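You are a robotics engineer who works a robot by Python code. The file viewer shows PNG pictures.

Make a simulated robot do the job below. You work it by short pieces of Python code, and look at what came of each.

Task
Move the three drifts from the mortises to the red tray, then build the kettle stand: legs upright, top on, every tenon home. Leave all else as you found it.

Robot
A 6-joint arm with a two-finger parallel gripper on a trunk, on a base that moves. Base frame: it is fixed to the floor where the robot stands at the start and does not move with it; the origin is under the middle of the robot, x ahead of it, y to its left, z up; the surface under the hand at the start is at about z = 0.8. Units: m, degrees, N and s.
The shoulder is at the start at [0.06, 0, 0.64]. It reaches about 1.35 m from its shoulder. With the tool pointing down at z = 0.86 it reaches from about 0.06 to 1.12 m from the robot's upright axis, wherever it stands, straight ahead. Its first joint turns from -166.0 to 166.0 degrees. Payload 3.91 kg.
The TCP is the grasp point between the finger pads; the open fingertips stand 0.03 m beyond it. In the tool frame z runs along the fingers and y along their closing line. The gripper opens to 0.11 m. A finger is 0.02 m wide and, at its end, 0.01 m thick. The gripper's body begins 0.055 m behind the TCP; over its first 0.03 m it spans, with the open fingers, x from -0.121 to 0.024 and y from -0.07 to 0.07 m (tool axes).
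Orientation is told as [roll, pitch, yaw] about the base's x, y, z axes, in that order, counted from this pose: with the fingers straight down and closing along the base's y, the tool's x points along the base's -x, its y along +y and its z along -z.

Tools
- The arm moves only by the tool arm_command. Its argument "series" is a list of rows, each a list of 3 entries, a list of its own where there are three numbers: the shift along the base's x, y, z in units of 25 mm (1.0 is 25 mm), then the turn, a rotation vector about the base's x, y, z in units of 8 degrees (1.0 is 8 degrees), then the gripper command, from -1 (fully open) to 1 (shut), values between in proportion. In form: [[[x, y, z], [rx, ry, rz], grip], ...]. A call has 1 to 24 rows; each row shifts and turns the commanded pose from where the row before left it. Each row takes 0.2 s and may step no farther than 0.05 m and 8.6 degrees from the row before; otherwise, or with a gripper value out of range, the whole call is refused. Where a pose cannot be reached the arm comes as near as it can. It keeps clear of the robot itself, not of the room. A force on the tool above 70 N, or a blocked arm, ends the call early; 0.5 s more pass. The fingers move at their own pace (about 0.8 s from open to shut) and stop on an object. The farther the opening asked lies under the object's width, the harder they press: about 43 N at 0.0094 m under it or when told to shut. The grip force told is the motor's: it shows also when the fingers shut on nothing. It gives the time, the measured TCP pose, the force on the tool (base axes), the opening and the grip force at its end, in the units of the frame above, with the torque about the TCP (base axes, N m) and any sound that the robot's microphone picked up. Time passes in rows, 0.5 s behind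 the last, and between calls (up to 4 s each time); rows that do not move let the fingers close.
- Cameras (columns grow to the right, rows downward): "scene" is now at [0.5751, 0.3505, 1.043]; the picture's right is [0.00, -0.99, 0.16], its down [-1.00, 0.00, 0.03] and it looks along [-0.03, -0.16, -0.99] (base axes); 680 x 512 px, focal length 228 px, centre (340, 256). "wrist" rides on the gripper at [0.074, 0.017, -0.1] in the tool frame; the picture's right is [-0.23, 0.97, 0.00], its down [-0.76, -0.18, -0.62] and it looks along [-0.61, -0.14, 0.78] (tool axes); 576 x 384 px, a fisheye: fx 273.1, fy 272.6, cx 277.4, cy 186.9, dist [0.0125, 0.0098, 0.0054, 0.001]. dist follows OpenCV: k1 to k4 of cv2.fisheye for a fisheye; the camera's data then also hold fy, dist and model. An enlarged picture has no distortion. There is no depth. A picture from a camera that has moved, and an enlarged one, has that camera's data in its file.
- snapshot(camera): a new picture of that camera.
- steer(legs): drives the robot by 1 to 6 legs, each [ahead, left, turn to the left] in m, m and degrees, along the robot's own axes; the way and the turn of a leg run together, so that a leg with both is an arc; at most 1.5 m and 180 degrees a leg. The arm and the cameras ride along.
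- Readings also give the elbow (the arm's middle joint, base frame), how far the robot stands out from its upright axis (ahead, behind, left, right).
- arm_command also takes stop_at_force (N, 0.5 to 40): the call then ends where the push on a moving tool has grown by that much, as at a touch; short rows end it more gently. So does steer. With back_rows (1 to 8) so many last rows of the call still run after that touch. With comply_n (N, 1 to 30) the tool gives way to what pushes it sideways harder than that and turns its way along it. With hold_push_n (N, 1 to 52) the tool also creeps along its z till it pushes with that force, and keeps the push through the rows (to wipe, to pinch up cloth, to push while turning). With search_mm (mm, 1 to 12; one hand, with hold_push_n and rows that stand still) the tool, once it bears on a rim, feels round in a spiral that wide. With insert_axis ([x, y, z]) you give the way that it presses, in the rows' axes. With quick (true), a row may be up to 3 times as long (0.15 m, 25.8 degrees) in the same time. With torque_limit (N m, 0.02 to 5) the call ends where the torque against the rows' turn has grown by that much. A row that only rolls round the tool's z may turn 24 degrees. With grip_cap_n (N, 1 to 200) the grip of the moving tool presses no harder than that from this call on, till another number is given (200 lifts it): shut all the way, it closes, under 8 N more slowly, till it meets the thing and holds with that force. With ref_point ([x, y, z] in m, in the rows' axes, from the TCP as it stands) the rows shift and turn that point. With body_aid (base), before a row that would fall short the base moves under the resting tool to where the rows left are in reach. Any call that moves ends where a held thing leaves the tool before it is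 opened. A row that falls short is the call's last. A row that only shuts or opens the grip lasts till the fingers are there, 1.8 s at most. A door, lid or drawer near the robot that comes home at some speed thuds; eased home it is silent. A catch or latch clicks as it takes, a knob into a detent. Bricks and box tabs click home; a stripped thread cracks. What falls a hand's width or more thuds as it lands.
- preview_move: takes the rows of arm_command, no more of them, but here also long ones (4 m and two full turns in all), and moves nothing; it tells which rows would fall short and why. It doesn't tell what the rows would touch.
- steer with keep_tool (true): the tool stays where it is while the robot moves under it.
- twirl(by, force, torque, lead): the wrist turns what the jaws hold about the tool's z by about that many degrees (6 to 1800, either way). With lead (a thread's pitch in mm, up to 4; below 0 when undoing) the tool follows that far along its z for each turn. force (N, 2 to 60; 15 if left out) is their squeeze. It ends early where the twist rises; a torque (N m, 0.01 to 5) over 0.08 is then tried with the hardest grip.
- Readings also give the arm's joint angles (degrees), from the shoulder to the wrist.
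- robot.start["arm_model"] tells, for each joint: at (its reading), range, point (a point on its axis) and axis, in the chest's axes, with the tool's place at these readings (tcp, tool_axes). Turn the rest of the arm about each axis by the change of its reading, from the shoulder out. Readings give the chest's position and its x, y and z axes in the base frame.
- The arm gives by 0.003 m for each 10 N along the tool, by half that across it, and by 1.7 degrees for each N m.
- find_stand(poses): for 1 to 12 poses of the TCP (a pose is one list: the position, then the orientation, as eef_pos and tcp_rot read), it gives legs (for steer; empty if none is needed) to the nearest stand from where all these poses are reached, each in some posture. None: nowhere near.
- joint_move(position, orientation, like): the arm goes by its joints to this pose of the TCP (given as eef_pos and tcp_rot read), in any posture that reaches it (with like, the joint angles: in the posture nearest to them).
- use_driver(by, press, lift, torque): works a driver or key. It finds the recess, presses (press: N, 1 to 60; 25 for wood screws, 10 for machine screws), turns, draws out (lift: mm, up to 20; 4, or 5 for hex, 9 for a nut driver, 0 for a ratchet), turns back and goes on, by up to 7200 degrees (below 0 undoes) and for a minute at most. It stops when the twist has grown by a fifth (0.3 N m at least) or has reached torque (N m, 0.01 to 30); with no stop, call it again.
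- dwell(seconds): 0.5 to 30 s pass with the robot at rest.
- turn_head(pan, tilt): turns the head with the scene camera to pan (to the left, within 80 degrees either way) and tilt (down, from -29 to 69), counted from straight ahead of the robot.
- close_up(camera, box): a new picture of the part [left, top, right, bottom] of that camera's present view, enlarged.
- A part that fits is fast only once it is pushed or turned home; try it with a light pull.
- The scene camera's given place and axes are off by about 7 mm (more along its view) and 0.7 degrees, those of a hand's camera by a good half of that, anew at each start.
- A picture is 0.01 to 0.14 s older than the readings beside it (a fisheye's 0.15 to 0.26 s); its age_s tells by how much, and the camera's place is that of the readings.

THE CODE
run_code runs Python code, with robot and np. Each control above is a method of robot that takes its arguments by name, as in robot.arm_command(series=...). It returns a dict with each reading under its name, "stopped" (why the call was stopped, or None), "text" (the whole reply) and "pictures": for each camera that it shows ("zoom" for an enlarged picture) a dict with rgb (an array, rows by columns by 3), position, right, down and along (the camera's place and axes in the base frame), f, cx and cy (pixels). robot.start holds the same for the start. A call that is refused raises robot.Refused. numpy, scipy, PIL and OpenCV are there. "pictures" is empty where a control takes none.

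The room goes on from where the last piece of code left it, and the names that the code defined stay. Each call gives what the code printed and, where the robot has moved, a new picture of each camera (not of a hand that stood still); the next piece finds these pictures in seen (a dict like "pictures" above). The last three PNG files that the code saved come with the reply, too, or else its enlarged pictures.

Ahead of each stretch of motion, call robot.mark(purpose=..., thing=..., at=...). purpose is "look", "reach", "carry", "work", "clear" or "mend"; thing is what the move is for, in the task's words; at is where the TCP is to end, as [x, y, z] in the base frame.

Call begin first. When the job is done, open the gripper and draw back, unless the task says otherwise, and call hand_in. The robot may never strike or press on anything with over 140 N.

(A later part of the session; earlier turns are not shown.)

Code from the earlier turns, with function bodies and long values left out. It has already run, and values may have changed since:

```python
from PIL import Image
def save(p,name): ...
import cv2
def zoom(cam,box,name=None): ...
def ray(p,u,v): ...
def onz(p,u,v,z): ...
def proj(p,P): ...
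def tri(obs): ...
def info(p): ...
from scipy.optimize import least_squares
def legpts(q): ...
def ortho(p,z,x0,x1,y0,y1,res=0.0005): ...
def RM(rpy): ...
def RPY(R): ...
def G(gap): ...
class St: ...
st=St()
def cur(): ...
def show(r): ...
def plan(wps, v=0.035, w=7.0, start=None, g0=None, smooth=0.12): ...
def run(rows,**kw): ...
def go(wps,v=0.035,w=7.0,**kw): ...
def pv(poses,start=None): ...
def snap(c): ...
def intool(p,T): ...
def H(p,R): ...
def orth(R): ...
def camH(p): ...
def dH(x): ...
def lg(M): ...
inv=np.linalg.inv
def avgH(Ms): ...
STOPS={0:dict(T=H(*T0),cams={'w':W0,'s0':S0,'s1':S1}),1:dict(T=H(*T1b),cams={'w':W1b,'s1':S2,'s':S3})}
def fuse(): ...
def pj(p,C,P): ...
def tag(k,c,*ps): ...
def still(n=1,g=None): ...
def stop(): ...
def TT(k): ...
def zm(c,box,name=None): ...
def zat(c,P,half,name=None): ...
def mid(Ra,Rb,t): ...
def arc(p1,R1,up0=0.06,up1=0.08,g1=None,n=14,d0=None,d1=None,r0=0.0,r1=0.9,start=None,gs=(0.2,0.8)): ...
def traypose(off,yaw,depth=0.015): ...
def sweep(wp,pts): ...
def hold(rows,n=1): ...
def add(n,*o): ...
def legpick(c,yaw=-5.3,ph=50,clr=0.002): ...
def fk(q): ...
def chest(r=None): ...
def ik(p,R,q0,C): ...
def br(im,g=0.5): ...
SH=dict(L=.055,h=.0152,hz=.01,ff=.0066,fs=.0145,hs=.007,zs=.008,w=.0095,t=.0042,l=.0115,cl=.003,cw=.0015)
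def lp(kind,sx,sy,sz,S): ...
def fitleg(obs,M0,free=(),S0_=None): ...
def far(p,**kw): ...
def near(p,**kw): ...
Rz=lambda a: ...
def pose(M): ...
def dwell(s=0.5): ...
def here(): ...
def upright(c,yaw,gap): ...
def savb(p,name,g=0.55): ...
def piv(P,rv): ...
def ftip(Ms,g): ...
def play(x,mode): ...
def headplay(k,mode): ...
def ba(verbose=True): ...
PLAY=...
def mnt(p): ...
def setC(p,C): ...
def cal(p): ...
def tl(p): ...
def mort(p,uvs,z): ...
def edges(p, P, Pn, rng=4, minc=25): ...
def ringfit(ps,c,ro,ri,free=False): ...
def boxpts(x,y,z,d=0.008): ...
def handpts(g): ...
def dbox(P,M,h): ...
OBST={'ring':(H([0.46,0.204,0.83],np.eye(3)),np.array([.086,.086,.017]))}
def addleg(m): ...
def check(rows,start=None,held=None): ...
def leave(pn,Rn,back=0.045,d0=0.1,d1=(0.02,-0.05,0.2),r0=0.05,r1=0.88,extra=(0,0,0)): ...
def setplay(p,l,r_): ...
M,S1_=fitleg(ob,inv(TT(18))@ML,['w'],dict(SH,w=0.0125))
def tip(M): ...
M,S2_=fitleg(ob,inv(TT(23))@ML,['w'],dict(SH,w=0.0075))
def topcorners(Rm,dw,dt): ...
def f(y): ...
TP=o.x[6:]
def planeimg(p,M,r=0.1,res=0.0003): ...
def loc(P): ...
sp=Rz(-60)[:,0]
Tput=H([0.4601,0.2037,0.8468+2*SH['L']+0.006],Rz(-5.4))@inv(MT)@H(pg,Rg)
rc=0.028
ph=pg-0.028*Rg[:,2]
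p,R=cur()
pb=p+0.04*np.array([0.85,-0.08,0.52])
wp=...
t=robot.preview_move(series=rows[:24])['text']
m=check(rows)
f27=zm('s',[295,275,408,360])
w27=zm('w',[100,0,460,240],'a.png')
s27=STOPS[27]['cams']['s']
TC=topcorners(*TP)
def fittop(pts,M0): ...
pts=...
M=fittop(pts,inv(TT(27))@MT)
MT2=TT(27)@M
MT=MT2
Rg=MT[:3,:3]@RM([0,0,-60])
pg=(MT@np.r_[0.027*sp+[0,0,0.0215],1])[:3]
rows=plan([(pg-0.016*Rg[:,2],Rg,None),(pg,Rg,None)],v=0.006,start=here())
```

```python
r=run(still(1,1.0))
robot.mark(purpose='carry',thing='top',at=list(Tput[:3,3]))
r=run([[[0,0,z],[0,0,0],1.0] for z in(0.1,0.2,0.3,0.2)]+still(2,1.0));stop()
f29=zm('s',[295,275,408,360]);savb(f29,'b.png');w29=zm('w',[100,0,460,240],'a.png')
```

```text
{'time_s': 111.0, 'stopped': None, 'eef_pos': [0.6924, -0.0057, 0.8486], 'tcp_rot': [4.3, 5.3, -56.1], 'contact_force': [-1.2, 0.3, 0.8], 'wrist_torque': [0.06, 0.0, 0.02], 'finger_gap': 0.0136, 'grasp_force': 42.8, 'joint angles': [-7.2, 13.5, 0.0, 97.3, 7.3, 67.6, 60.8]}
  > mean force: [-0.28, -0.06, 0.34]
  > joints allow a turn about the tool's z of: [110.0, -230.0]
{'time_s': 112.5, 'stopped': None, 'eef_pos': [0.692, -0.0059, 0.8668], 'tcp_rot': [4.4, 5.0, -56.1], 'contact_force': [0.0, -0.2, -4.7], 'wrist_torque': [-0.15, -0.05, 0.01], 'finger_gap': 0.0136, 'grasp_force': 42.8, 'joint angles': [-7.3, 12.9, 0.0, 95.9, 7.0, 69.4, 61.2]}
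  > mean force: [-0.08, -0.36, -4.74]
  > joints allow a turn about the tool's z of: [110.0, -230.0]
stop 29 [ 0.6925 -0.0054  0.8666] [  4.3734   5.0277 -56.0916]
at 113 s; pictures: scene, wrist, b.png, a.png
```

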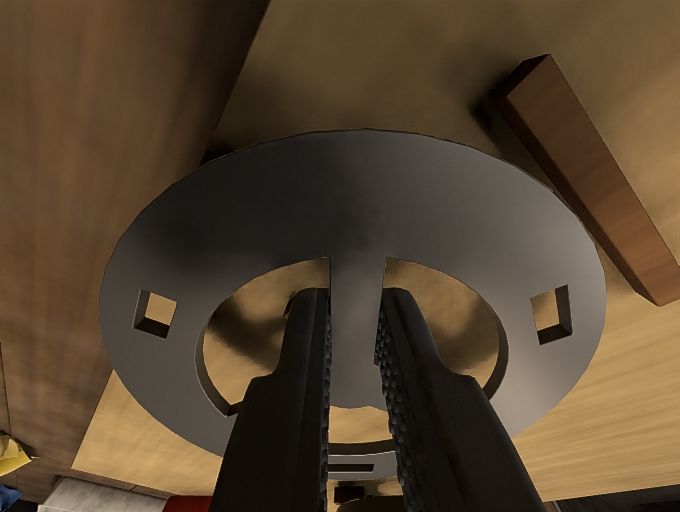

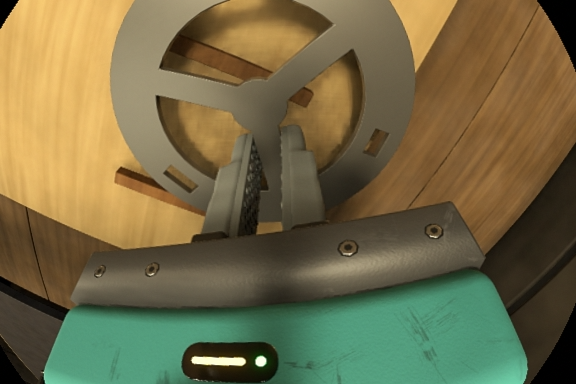

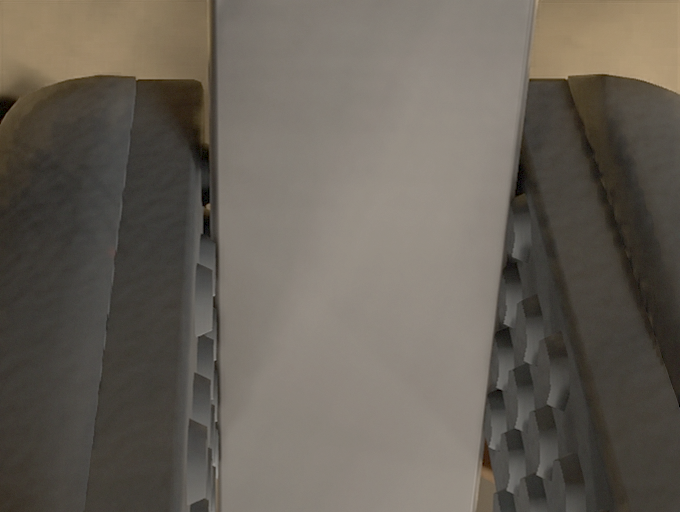

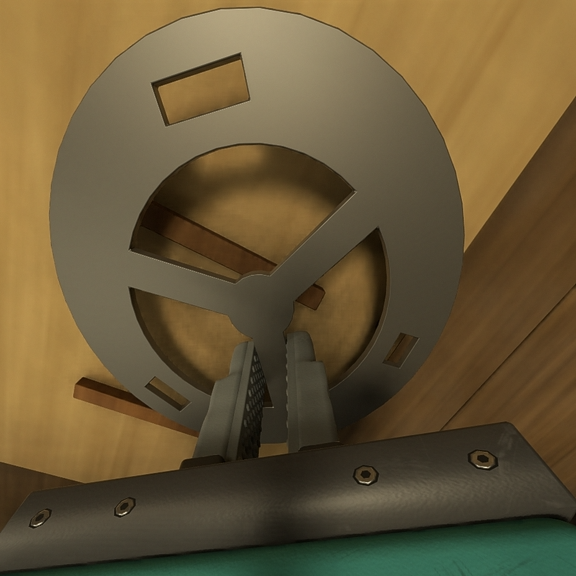

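```python
PLAY[29]=PLAY[27];s29=STOPS[29]['cams']['s']
WP=[(150,84),(241,52),(250,100),(165,126),(144,385),(155,376),(190,402),(180,411),(399,332),(418,337),(401,367),(384,362),(129,250),(357,192),(380,226),(128,286)]
SP=[(141,289),(178,301),(167,339),(132,328),(568,284),(574,335),(540,346),(529,297)]
Mt,=[fittop([(w29,*q) for q in WP]+[(s29,*q) for q in SP],inv(TT(28))@MT)];print(pose(TT(29)@Mt))
CEN=np.array([0.4601,0.2035]);ZS=0.8468+2*SH['L']
Th=H([*CEN,ZS+SH['l']+0.006+0.015],Rz(-5.4))@inv(Mt);print(Th[:3,3],RPY(Th[:3,:3]))
th=np.radians(np.arange(0,360,4));disc=np.vstack([np.c_[r_*np.cos(th),r_*np.sin(th),0*th-0.006] for r_ in(0.079,0.07,0.06,0.05,0.04,0.03,0.02,0.01)])@Mt[:3,:3].T+Mt[:3,3]
wp=arc(Th[:3,3],Th[:3,:3],d0=[0,0,0.16],d1=[0.07,-0.06,0.05],r0=0.1,r1=0.7,n=20,start=here())
rows=plan(wp,v=0.022,w=4,start=here());t=robot.preview_move(series=rows[:24])['text'];print(len(rows),t);m=check(rows,here(),disc)
assert m>0.013 and 'every row' in t and len(rows)<=24
r=run(rows);dwell();stop()
f30=zm('s',[295,275,408,360]);savb(f30,'b.png');w30=zm('w',[100,0,460,240],'a.png')
```

```text
[('tC_o-', 0.5), ('tC_o+', 1.4), ('tC_i+', 1.5), ('tC_i-', 0.8), ('tB_o-', 1.6), ('tB_i-', 0.5), ('tB_i+', 1.0), ('tB_o+', 0.6), ('tA_i+', 1.8), ('tA_o+', 0.9), ('tA_o-', 2.2), ('tA_i-', 2.2), ('r180-1', 0.3), ('r60+1', 1.5), ('r60-1', 1.5), ('r180+1', 1.2), ('tA_o-', 1.2), ('tA_i-', 1.2), ('tA_i+', 1.9), ('tA_o+', 1.0), ('tB_o+', 1.7), ('tB_o-', 1.7), ('tB_i-', 0.5), ('tB_i+', 1.1)]
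(array([0.6782, 0.0193, 0.8478]), array([ 6.1963, -0.8053,  3.466 ]))
[0.4709 0.1791 1.0107] [  0.547    0.0843 -65.1721]
19 every row is in reach
{('fing', 'Bshaft'): (0.033, 18), ('fing', 'Btop'): (0.0375, 18), ('fing', 'Ashaft'): (0.0305, 17), ('fing', 'Atop'): (0.0372, 18), ('held', 'Bshaft'): (0.0152, 18), ('held', 'Btop'): (0.0267, 18), ('held', 'Cshaft'): (0.0145, 18), ('held', 'Ctop'): (0.026, 18), ('held', 'Ashaft'): (0.0146, 18), ('held', 'Atop'): (0.0261, 18)}
{'time_s': 116.8, 'stopped': None, 'eef_pos': [0.4725, 0.1799, 1.0109], 'tcp_rot': [0.7, 0.3, -65.0], 'contact_force': [0.4, 0.9, -4.9], 'wrist_torque': [-0.11, -0.05, 0.0], 'finger_gap': 0.0136, 'grasp_force': 42.5, 'joint angles': [-31.3, -2.4, 0.0, 98.9, 0.2, 82.7, 96.3]}
  > joints allow a turn about the tool's z of: [70.0, -260.0]
{'time_s': 117.3, 'stopped': None, 'eef_pos': [0.4724, 0.1799, 1.0108], 'tcp_rot': [0.7, 0.3, -65.0], 'contact_force': [0.6, -0.5, -4.1], 'wrist_torque': [-0.08, -0.08, -0.02], 'finger_gap': 0.0136, 'grasp_force': 42.6, 'joint angles': [-31.3, -2.5, 0.0, 98.9, 0.2, 82.7, 96.3]}
  > mean force: [-0.21, 0.19, -5.11]
stop 30 [0.4718 0.1799 1.0108] [  0.608    0.3321 -65.0346]
at 117 s; pictures: scene, wrist, b.png, a.png
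```

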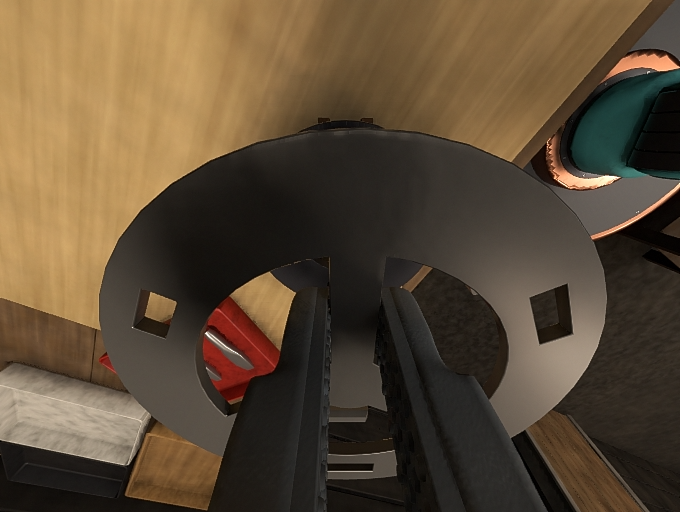

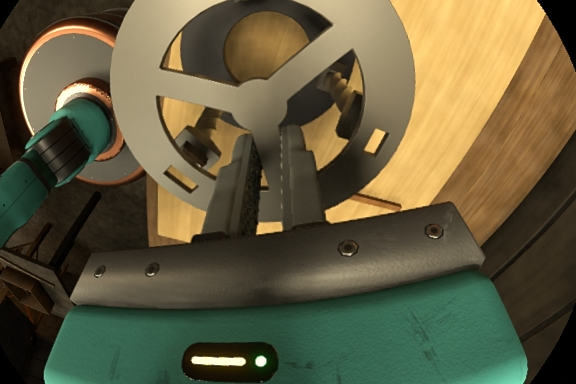

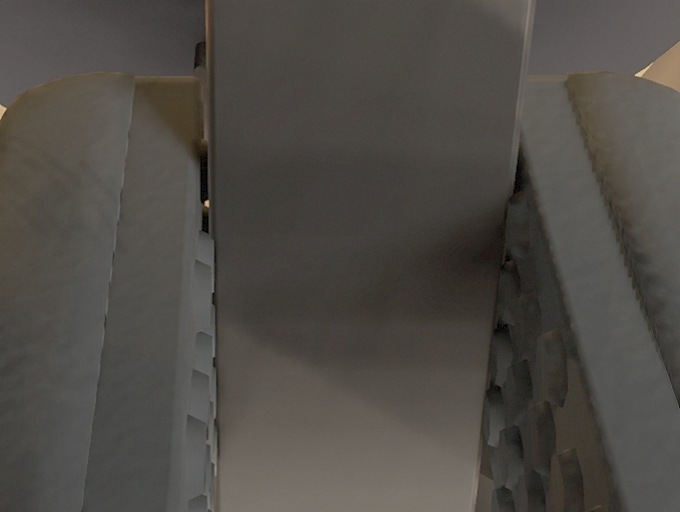

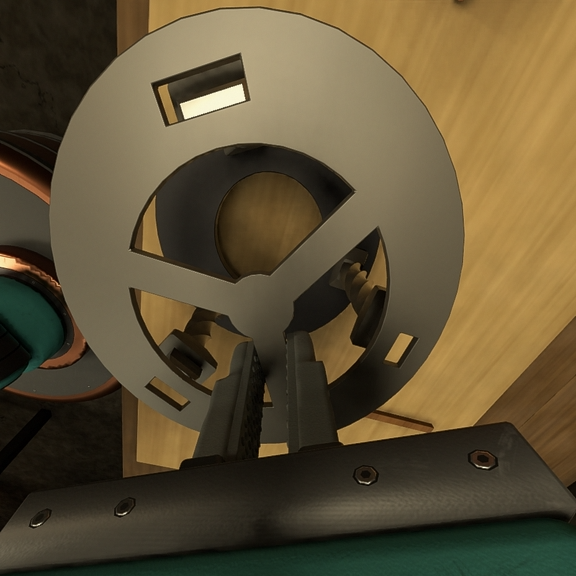

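```python
LW={'A':S2_,'B':SH,'C':S1_};ANG={'A':0,'C':120,'B':240}
def legM(m,cen=CEN,yaw=-5.4,z=0.8468): return upright(np.r_[cen,z]+0.0651*Rz(yaw+ANG[m])[:,0],yaw+ANG[m],-SH['l'])
def overlay(p,name,g=0.5,top=True):
    im=br(p['rgb'],g).copy();q=cal(p)
    for m in'ABC':
        for kind in'to':
            uv=proj(q,np.array([(legM(m)@np.r_[lp(kind,-1,a,b,LW[m]),1])[:3] for a,b in((1,1),(1,-1),(-1,-1),(-1,1))]))
            for u in uv:
                if abs(u).max()<2000: cv2.circle(im,tuple(int(round(t)) for t in u),2,(0,255,0),-1)
    if top:
        for k,P in TC.items():
            u=proj(tl(p),(Mt@np.r_[P,1])[:3])[0]
            if abs(u).max()<2000: cv2.circle(im,tuple(int(round(t)) for t in u),2,(255,0,0),-1)
    Image.fromarray(im).save(name)
zB=zm('w',[148,104,244,200]);overlay(zB,'a.png');zA=zm('w',[305,65,401,161]);overlay(zA,'b.png');zC=zm('w',[170,0,330,12]);overlay(zC,'c.png',0.7)
print(pose(TT(30)@Mt))
```

```text
(array([0.4609, 0.2044, 0.9896]), array([ 0.2448,  0.0721, -5.2626]))
at 117 s; pictures: a.png, b.png, c.png
```

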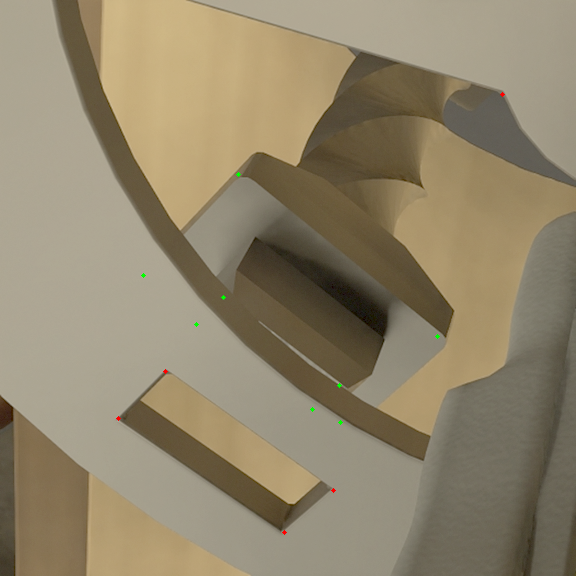

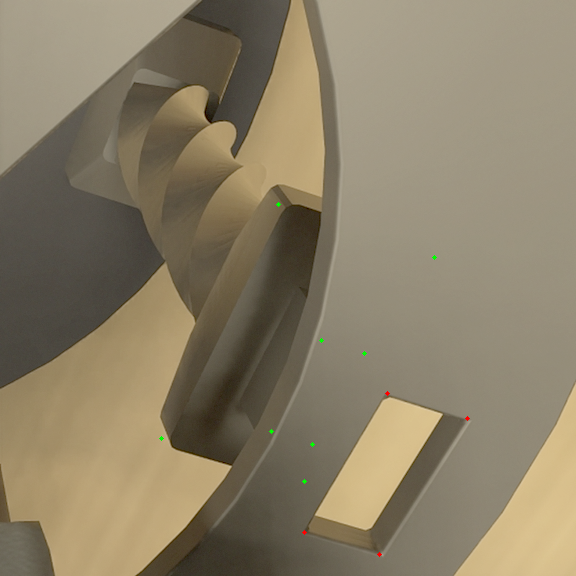

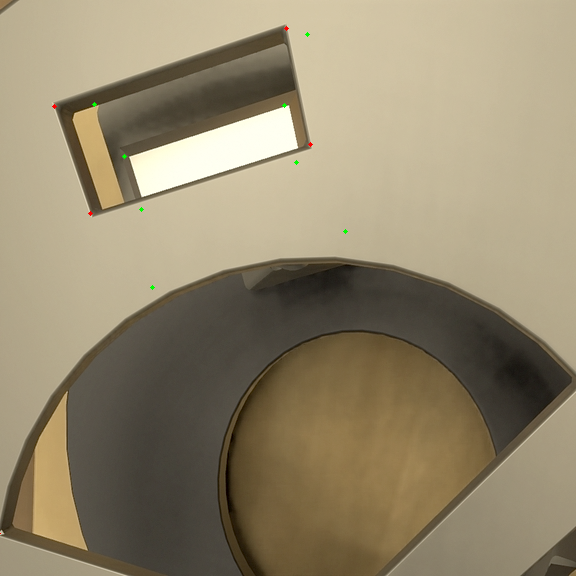

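```python
ds=[]
for p,m,kind,uv in[(zB,'B','b',(256,238)),(zB,'B','b',(385,338)),(zA,'A','o',(291,204)),(zA,'A','o',(171,440)),(zC,'C','t',(129,157)),(zC,'C','t',(289,105))]:
    Ps=np.array([(legM(m)@np.r_[lp(kind,-1,a,b,LW[m]),1])[:3] for a in(1,-1) for b in(1,-1)]);Q=onz(cal(p),*uv,Ps[0,2]);d=Q-Ps[np.argmin(np.linalg.norm(Ps-Q,axis=1))];print(m,d*1000);ds.append(d)
d=np.mean(ds,0);assert np.abs(np.array(ds)-d).max()<0.0015
Tg=H([*(CEN+d[:2]),ZS+SH['l']+0.006+0.002],Rz(-5.4))@inv(Mt);print(Tg[:3,3]-here()[0])
robot.mark(purpose='work',thing='top',at=list(Tg[:3,3]-[0,0,0.0135]))
rows=plan([(Tg[:3,3],Tg[:3,:3],None)],v=0.005,start=here())
r=run(rows+[[[0,0,-0.08],[0,0,0],1.0]]*11,stop_at_force=10);stop();print(pose(TT(st.k)@Mt),'seated z',ZS+0.006)
zB=zm('w',[135,125,231,221]);savb(zB,'a.png',0.7);zA=zm('w',[325,90,421,186]);savb(zA,'b.png',0.7);zC=zm('s',[300,425,413,510]);savb(zC,'c.png',0.6)
```

```text
B [ 1.1861 -0.4732  0.    ]
B [ 1.0966 -0.0876  0.    ]
A [1.4436 0.3264 0.    ]
A [1.3154 0.0204 0.    ]
C [ 0.5833 -0.0151  0.    ]
C [0.6724 0.1453 0.    ]
[ 0.0001 -0.0008 -0.0131]
{'time_s': 120.9, 'stopped': "stopped in row 15: the force on the tool changed by as much as was asked; the commanded pose now lies on the row's line, as far along as the tool got", 'eef_pos': [0.471, 0.1781, 0.9832], 'tcp_rot': [0.5, 0.2, -65.4], 'contact_force': [0.3, -0.7, -3.3], 'wrist_torque': [-0.02, -0.04, 0.08], 'finger_gap': 0.0136, 'grasp_force': 42.7, 'joint angles': [-31.2, -2.3, 0.0, 101.6, 0.2, 80.0, 96.6]}
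  > joints allow a turn about the tool's z of: [70.0, -260.0]
  > stopped in row 15: the force on the tool changed by as much as was asked; the commanded pose now lies on the row's line, as far along as the tool got
stop 31 [0.4717 0.179  0.9835] [  0.4383   0.2513 -65.4063]
(array([0.461 , 0.2035, 0.9623]), array([ 0.0895,  0.178 , -5.6338])) seated z 0.9631174334287881
at 121 s; pictures: scene, wrist, a.png, b.png, c.png
```

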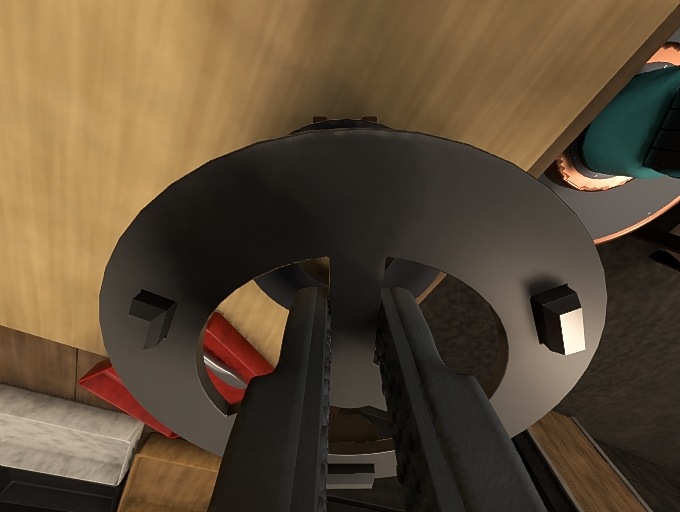

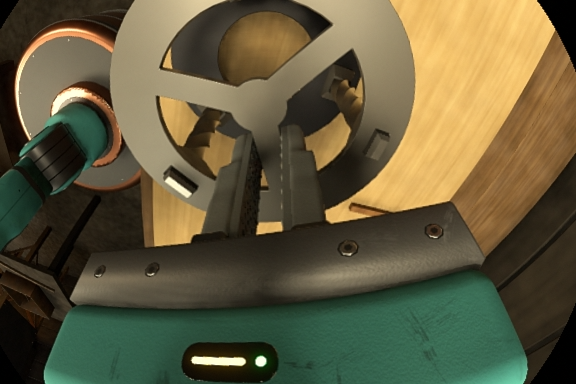

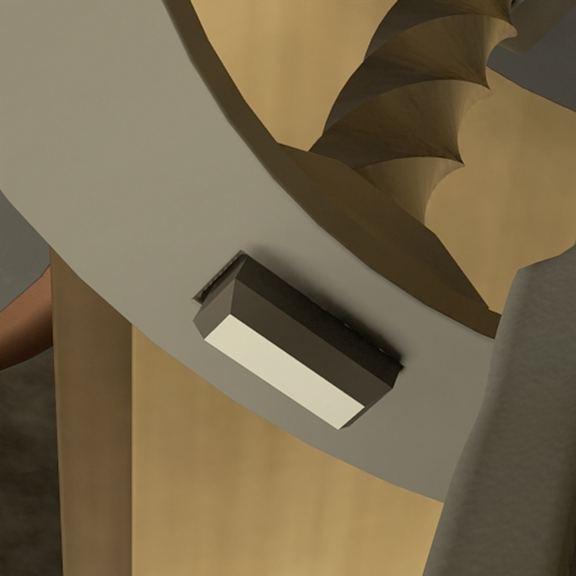

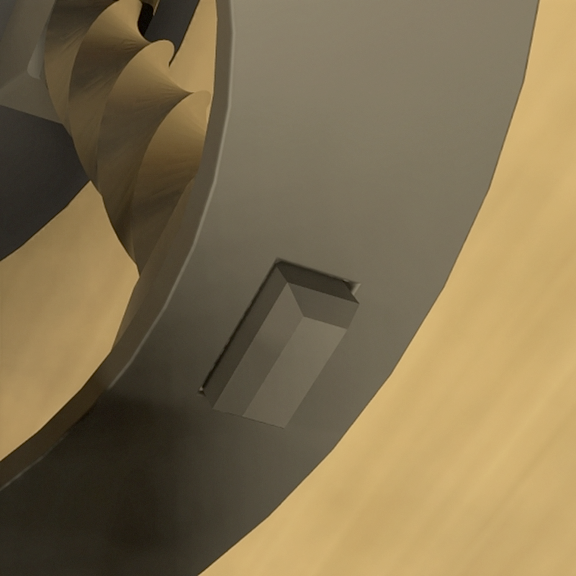

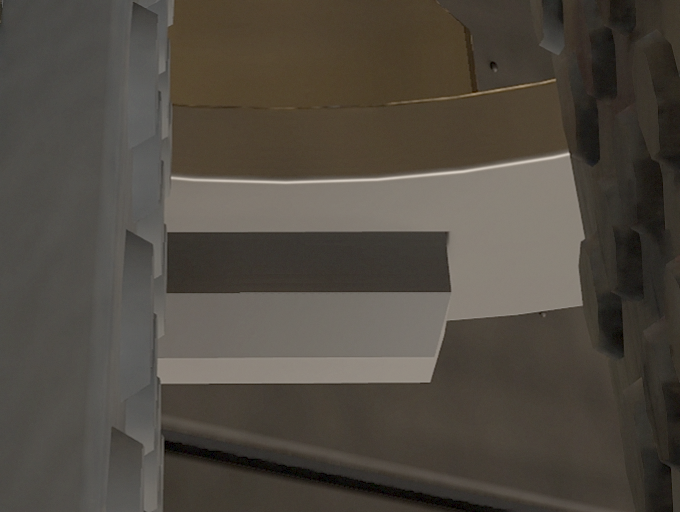

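```python
r=run([[[0,0,-0.085],[0,0,0],1.0]]*4+still(2,1.0));print(pose(H(*cur())@Mt))
r=run([[[0,0,0.14],[0,0,0],1.0]]*2)
robot.mark(purpose='clear',thing='top',at=list(cur()[0]+[0,0,0.06]))
r=run(still(1,G(0.028)));dwell();stop()
zB=zm('w',[135,125,231,221]);savb(zB,'a.png',0.7);zA=zm('w',[325,90,421,186]);savb(zA,'b.png',0.7);zC=zm('s',[300,425,413,510]);savb(zC,'c.png',0.6)
```

```text
{'time_s': 122.2, 'stopped': None, 'eef_pos': [0.471, 0.1778, 0.983], 'tcp_rot': [0.6, 0.4, -65.5], 'contact_force': [0.6, 0.2, 14.1], 'wrist_torque': [0.01, 0.09, 0.06], 'finger_gap': 0.0136, 'grasp_force': 42.9, 'joint angles': [-31.2, -2.2, 0.0, 101.7, 0.3, 79.8, 96.6]}
  > mean force: [0.87, -0.48, 14.55]
  > joints allow a turn about the tool's z of: [70.0, -260.0]
(array([0.4604, 0.2024, 0.9619]), array([ 0.2994,  0.1132, -5.7278]))
{'time_s': 122.9, 'stopped': None, 'eef_pos': [0.471, 0.178, 0.983], 'tcp_rot': [0.6, 0.4, -65.5], 'contact_force': [-0.5, -1.6, 0.6], 'wrist_torque': [-0.02, -0.01, 0.05], 'finger_gap': 0.0136, 'grasp_force': 43.3, 'joint angles': [-31.2, -2.3, 0.0, 101.7, 0.3, 79.8, 96.6]}
  > joints allow a turn about the tool's z of: [70.0, -260.0]
{'time_s': 124.6, 'stopped': None, 'eef_pos': [0.4707, 0.1783, 0.9832], 'tcp_rot': [0.4, 0.2, -65.4], 'contact_force': [0.2, -0.8, 0.0], 'wrist_torque': [0.01, -0.02, -0.01], 'finger_gap': 0.0275, 'grasp_force': 0.0, 'joint angles': [-31.3, -2.2, 0.0, 101.6, 0.1, 80.0, 96.7]}
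  > mean force: [-0.23, -0.53, -0.92]
  > joints allow a turn about the tool's z of: [70.0, -260.0]
{'time_s': 125.1, 'stopped': None, 'eef_pos': [0.4707, 0.1782, 0.9831], 'tcp_rot': [0.4, 0.2, -65.4], 'contact_force': [0.4, 0.0, 0.8], 'wrist_torque': [0.03, 0.01, 0.0], 'finger_gap': 0.0275, 'grasp_force': 0.0, 'joint angles': [-31.3, -2.2, 0.0, 101.6, 0.1, 80.1, 96.7]}
  > mean force: [0.05, -0.01, -0.1]
stop 32 [0.471  0.179  0.9835] [  0.3649   0.191  -65.4249]
at 125 s; pictures: scene, wrist, a.png, b.png, c.png
```

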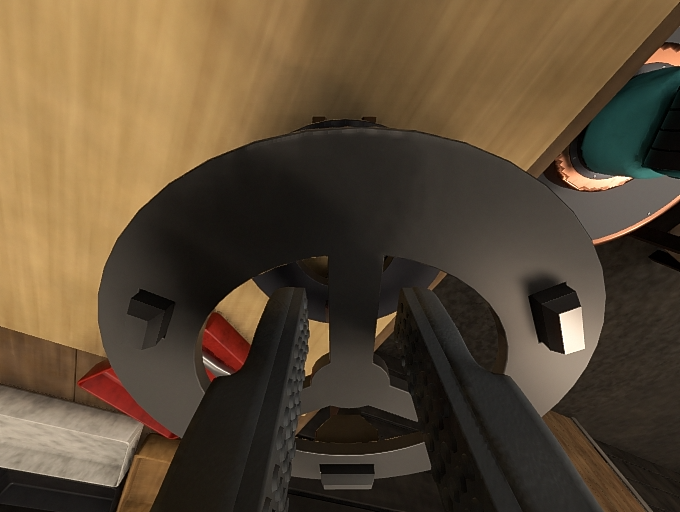

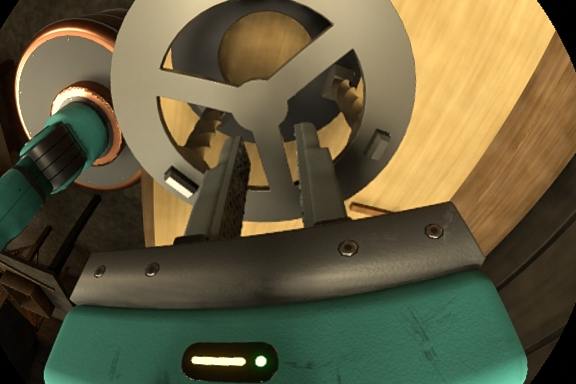

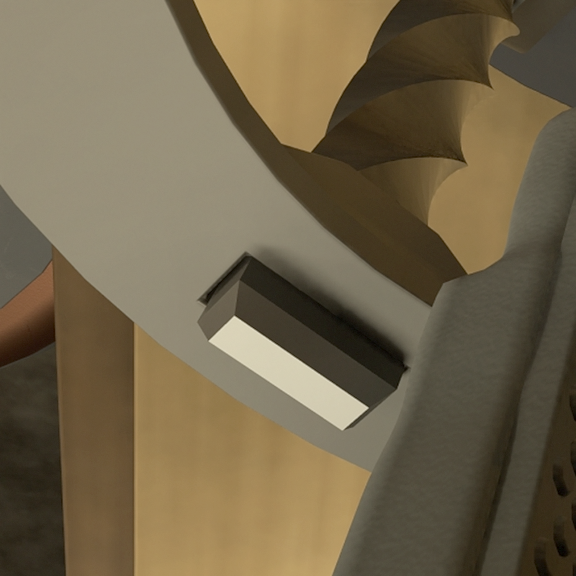

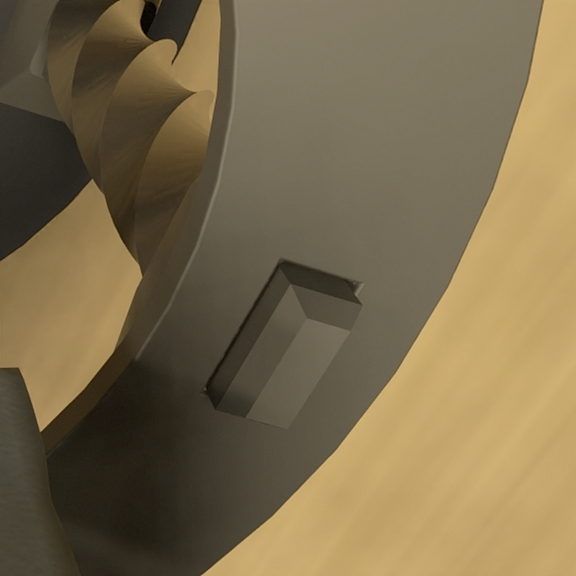

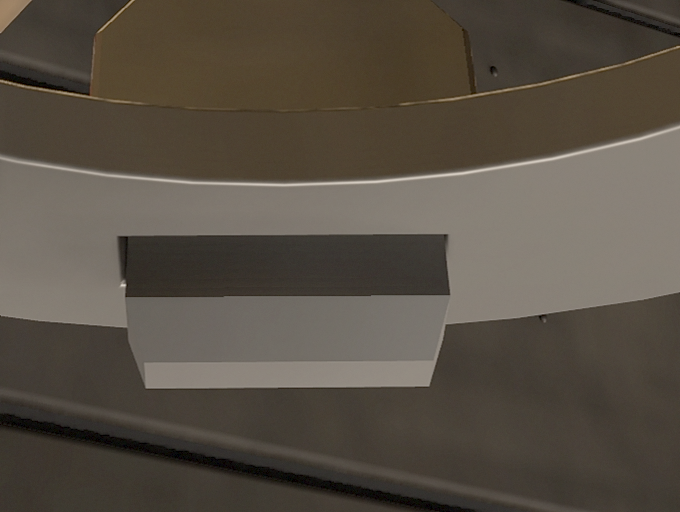

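```python
OBST['top']=(H([0.4605,0.2035,0.96],Rz(-65.4)),np.array([.079,.079,.003]))
p,R=cur();pu=p+[0,0,0.035];pe=np.array([0.556,-0.005,0.968]);Re=RM([0,40,-65.4])
wp=[(pu,R,None)]+arc(pe,Re,d0=[0,0,0.05],d1=[-0.02,0.04,0.08],g1=-1.0,r0=0.15,r1=1.0,n=16,start=(pu,R),gs=(0.1,0.7))
rows=plan(wp,v=0.025,w=6);t=robot.preview_move(series=rows)['text'];print(len(rows),t)
q=p+np.sum([r_[0] for r_ in rows[:2]],0)*0.025;m=check(rows[2:],(q,R));assert m>0.012 and 'every row' in t
robot.mark(purpose='clear',thing='kettle stand',at=list(pe))
r=run(rows);dwell();stop()
a=zat('s',[0.46,0.2035,0.9],105);savb(a,'a.png',0.6)
b=zat('s',[0.46,0.2035,0.955],75);savb(b,'b.png',0.6)
c=zat('s',[0.46,0.2035,0.848],75);savb(c,'c.png',0.6)
```

```text
13 every row is in reach
{('fing', 'Bshaft'): (0.028, 0), ('fing', 'Btop'): (0.0381, 0), ('fing', 'Ashaft'): (0.0287, 0), ('fing', 'Atop'): (0.0384, 0), ('fing', 'top'): (0.0306, 0)}
{'time_s': 128.9, 'stopped': None, 'eef_pos': [0.5568, -0.0042, 0.9677], 'tcp_rot': [0.0, 39.9, -65.5], 'contact_force': [0.4, 0.3, -0.4], 'wrist_torque': [0.0, 0.01, 0.0], 'finger_gap': 0.1088, 'grasp_force': 0.0, 'joint angles': [0.4, 4.0, 0.0, 101.4, 35.6, 93.0, 61.0]}
  > joints allow a turn about the tool's z of: [110.0, -230.0]
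{'time_s': 129.4, 'stopped': None, 'eef_pos': [0.5574, -0.0044, 0.967], 'tcp_rot': [0.0, 39.9, -65.5], 'contact_force': [-0.3, 0.2, -1.0], 'wrist_torque': [0.0, 0.0, 0.01], 'finger_gap': 0.1088, 'grasp_force': 0.1, 'joint angles': [0.4, 4.1, 0.0, 101.4, 35.6, 93.0, 61.1]}
  > mean force: [0.38, -0.28, 0.09]
stop 33 [ 0.5571 -0.0037  0.9668] [ -0.0141  39.9107 -65.5127]
at 129 s; pictures: scene, wrist, a.png, b.png, c.png
```

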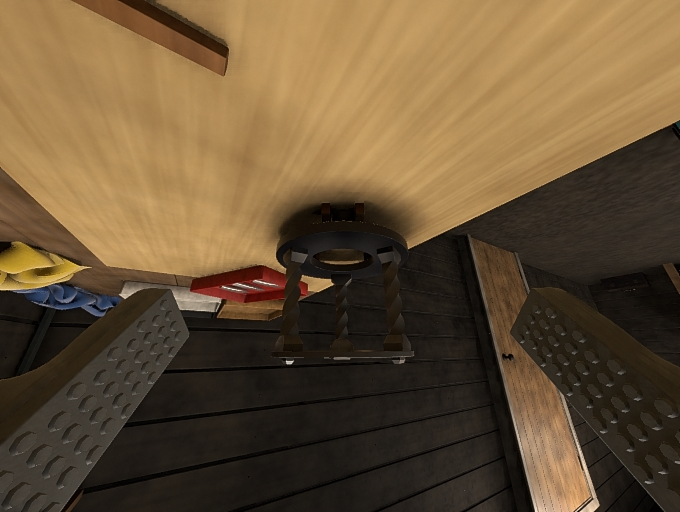

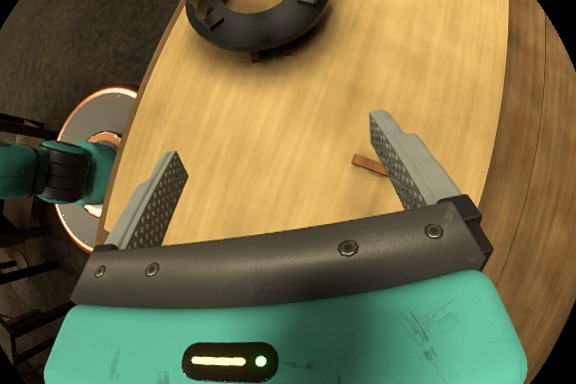

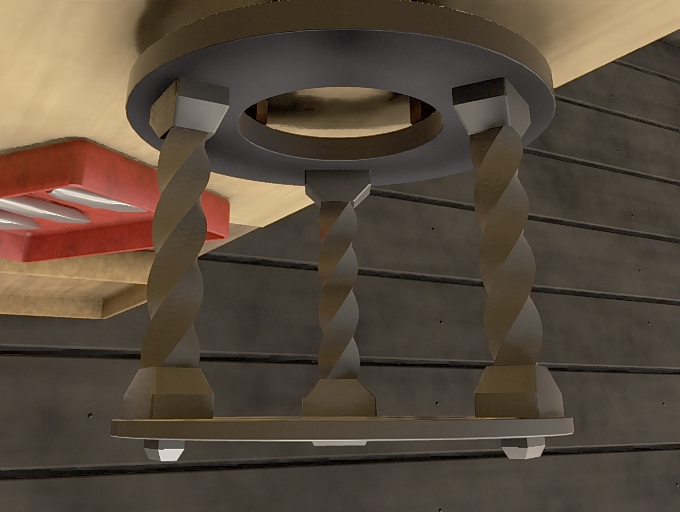

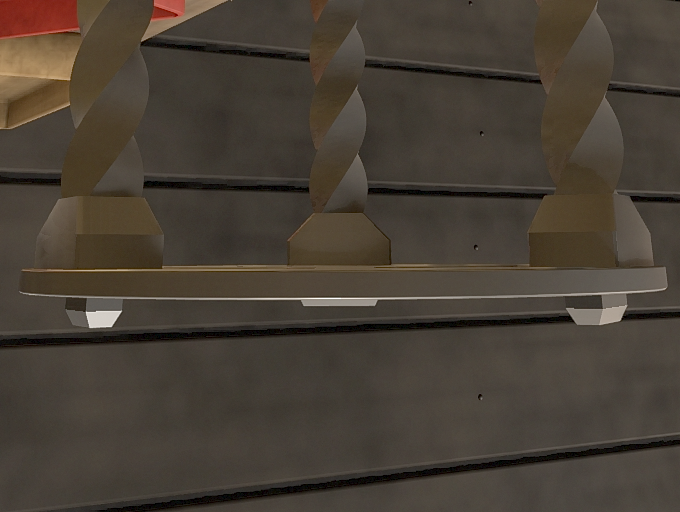

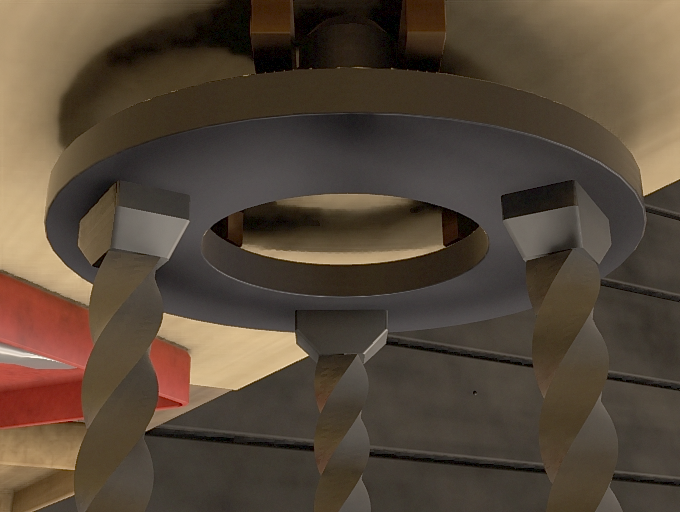

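Request:
hand_in()

```text
Handed in.
```

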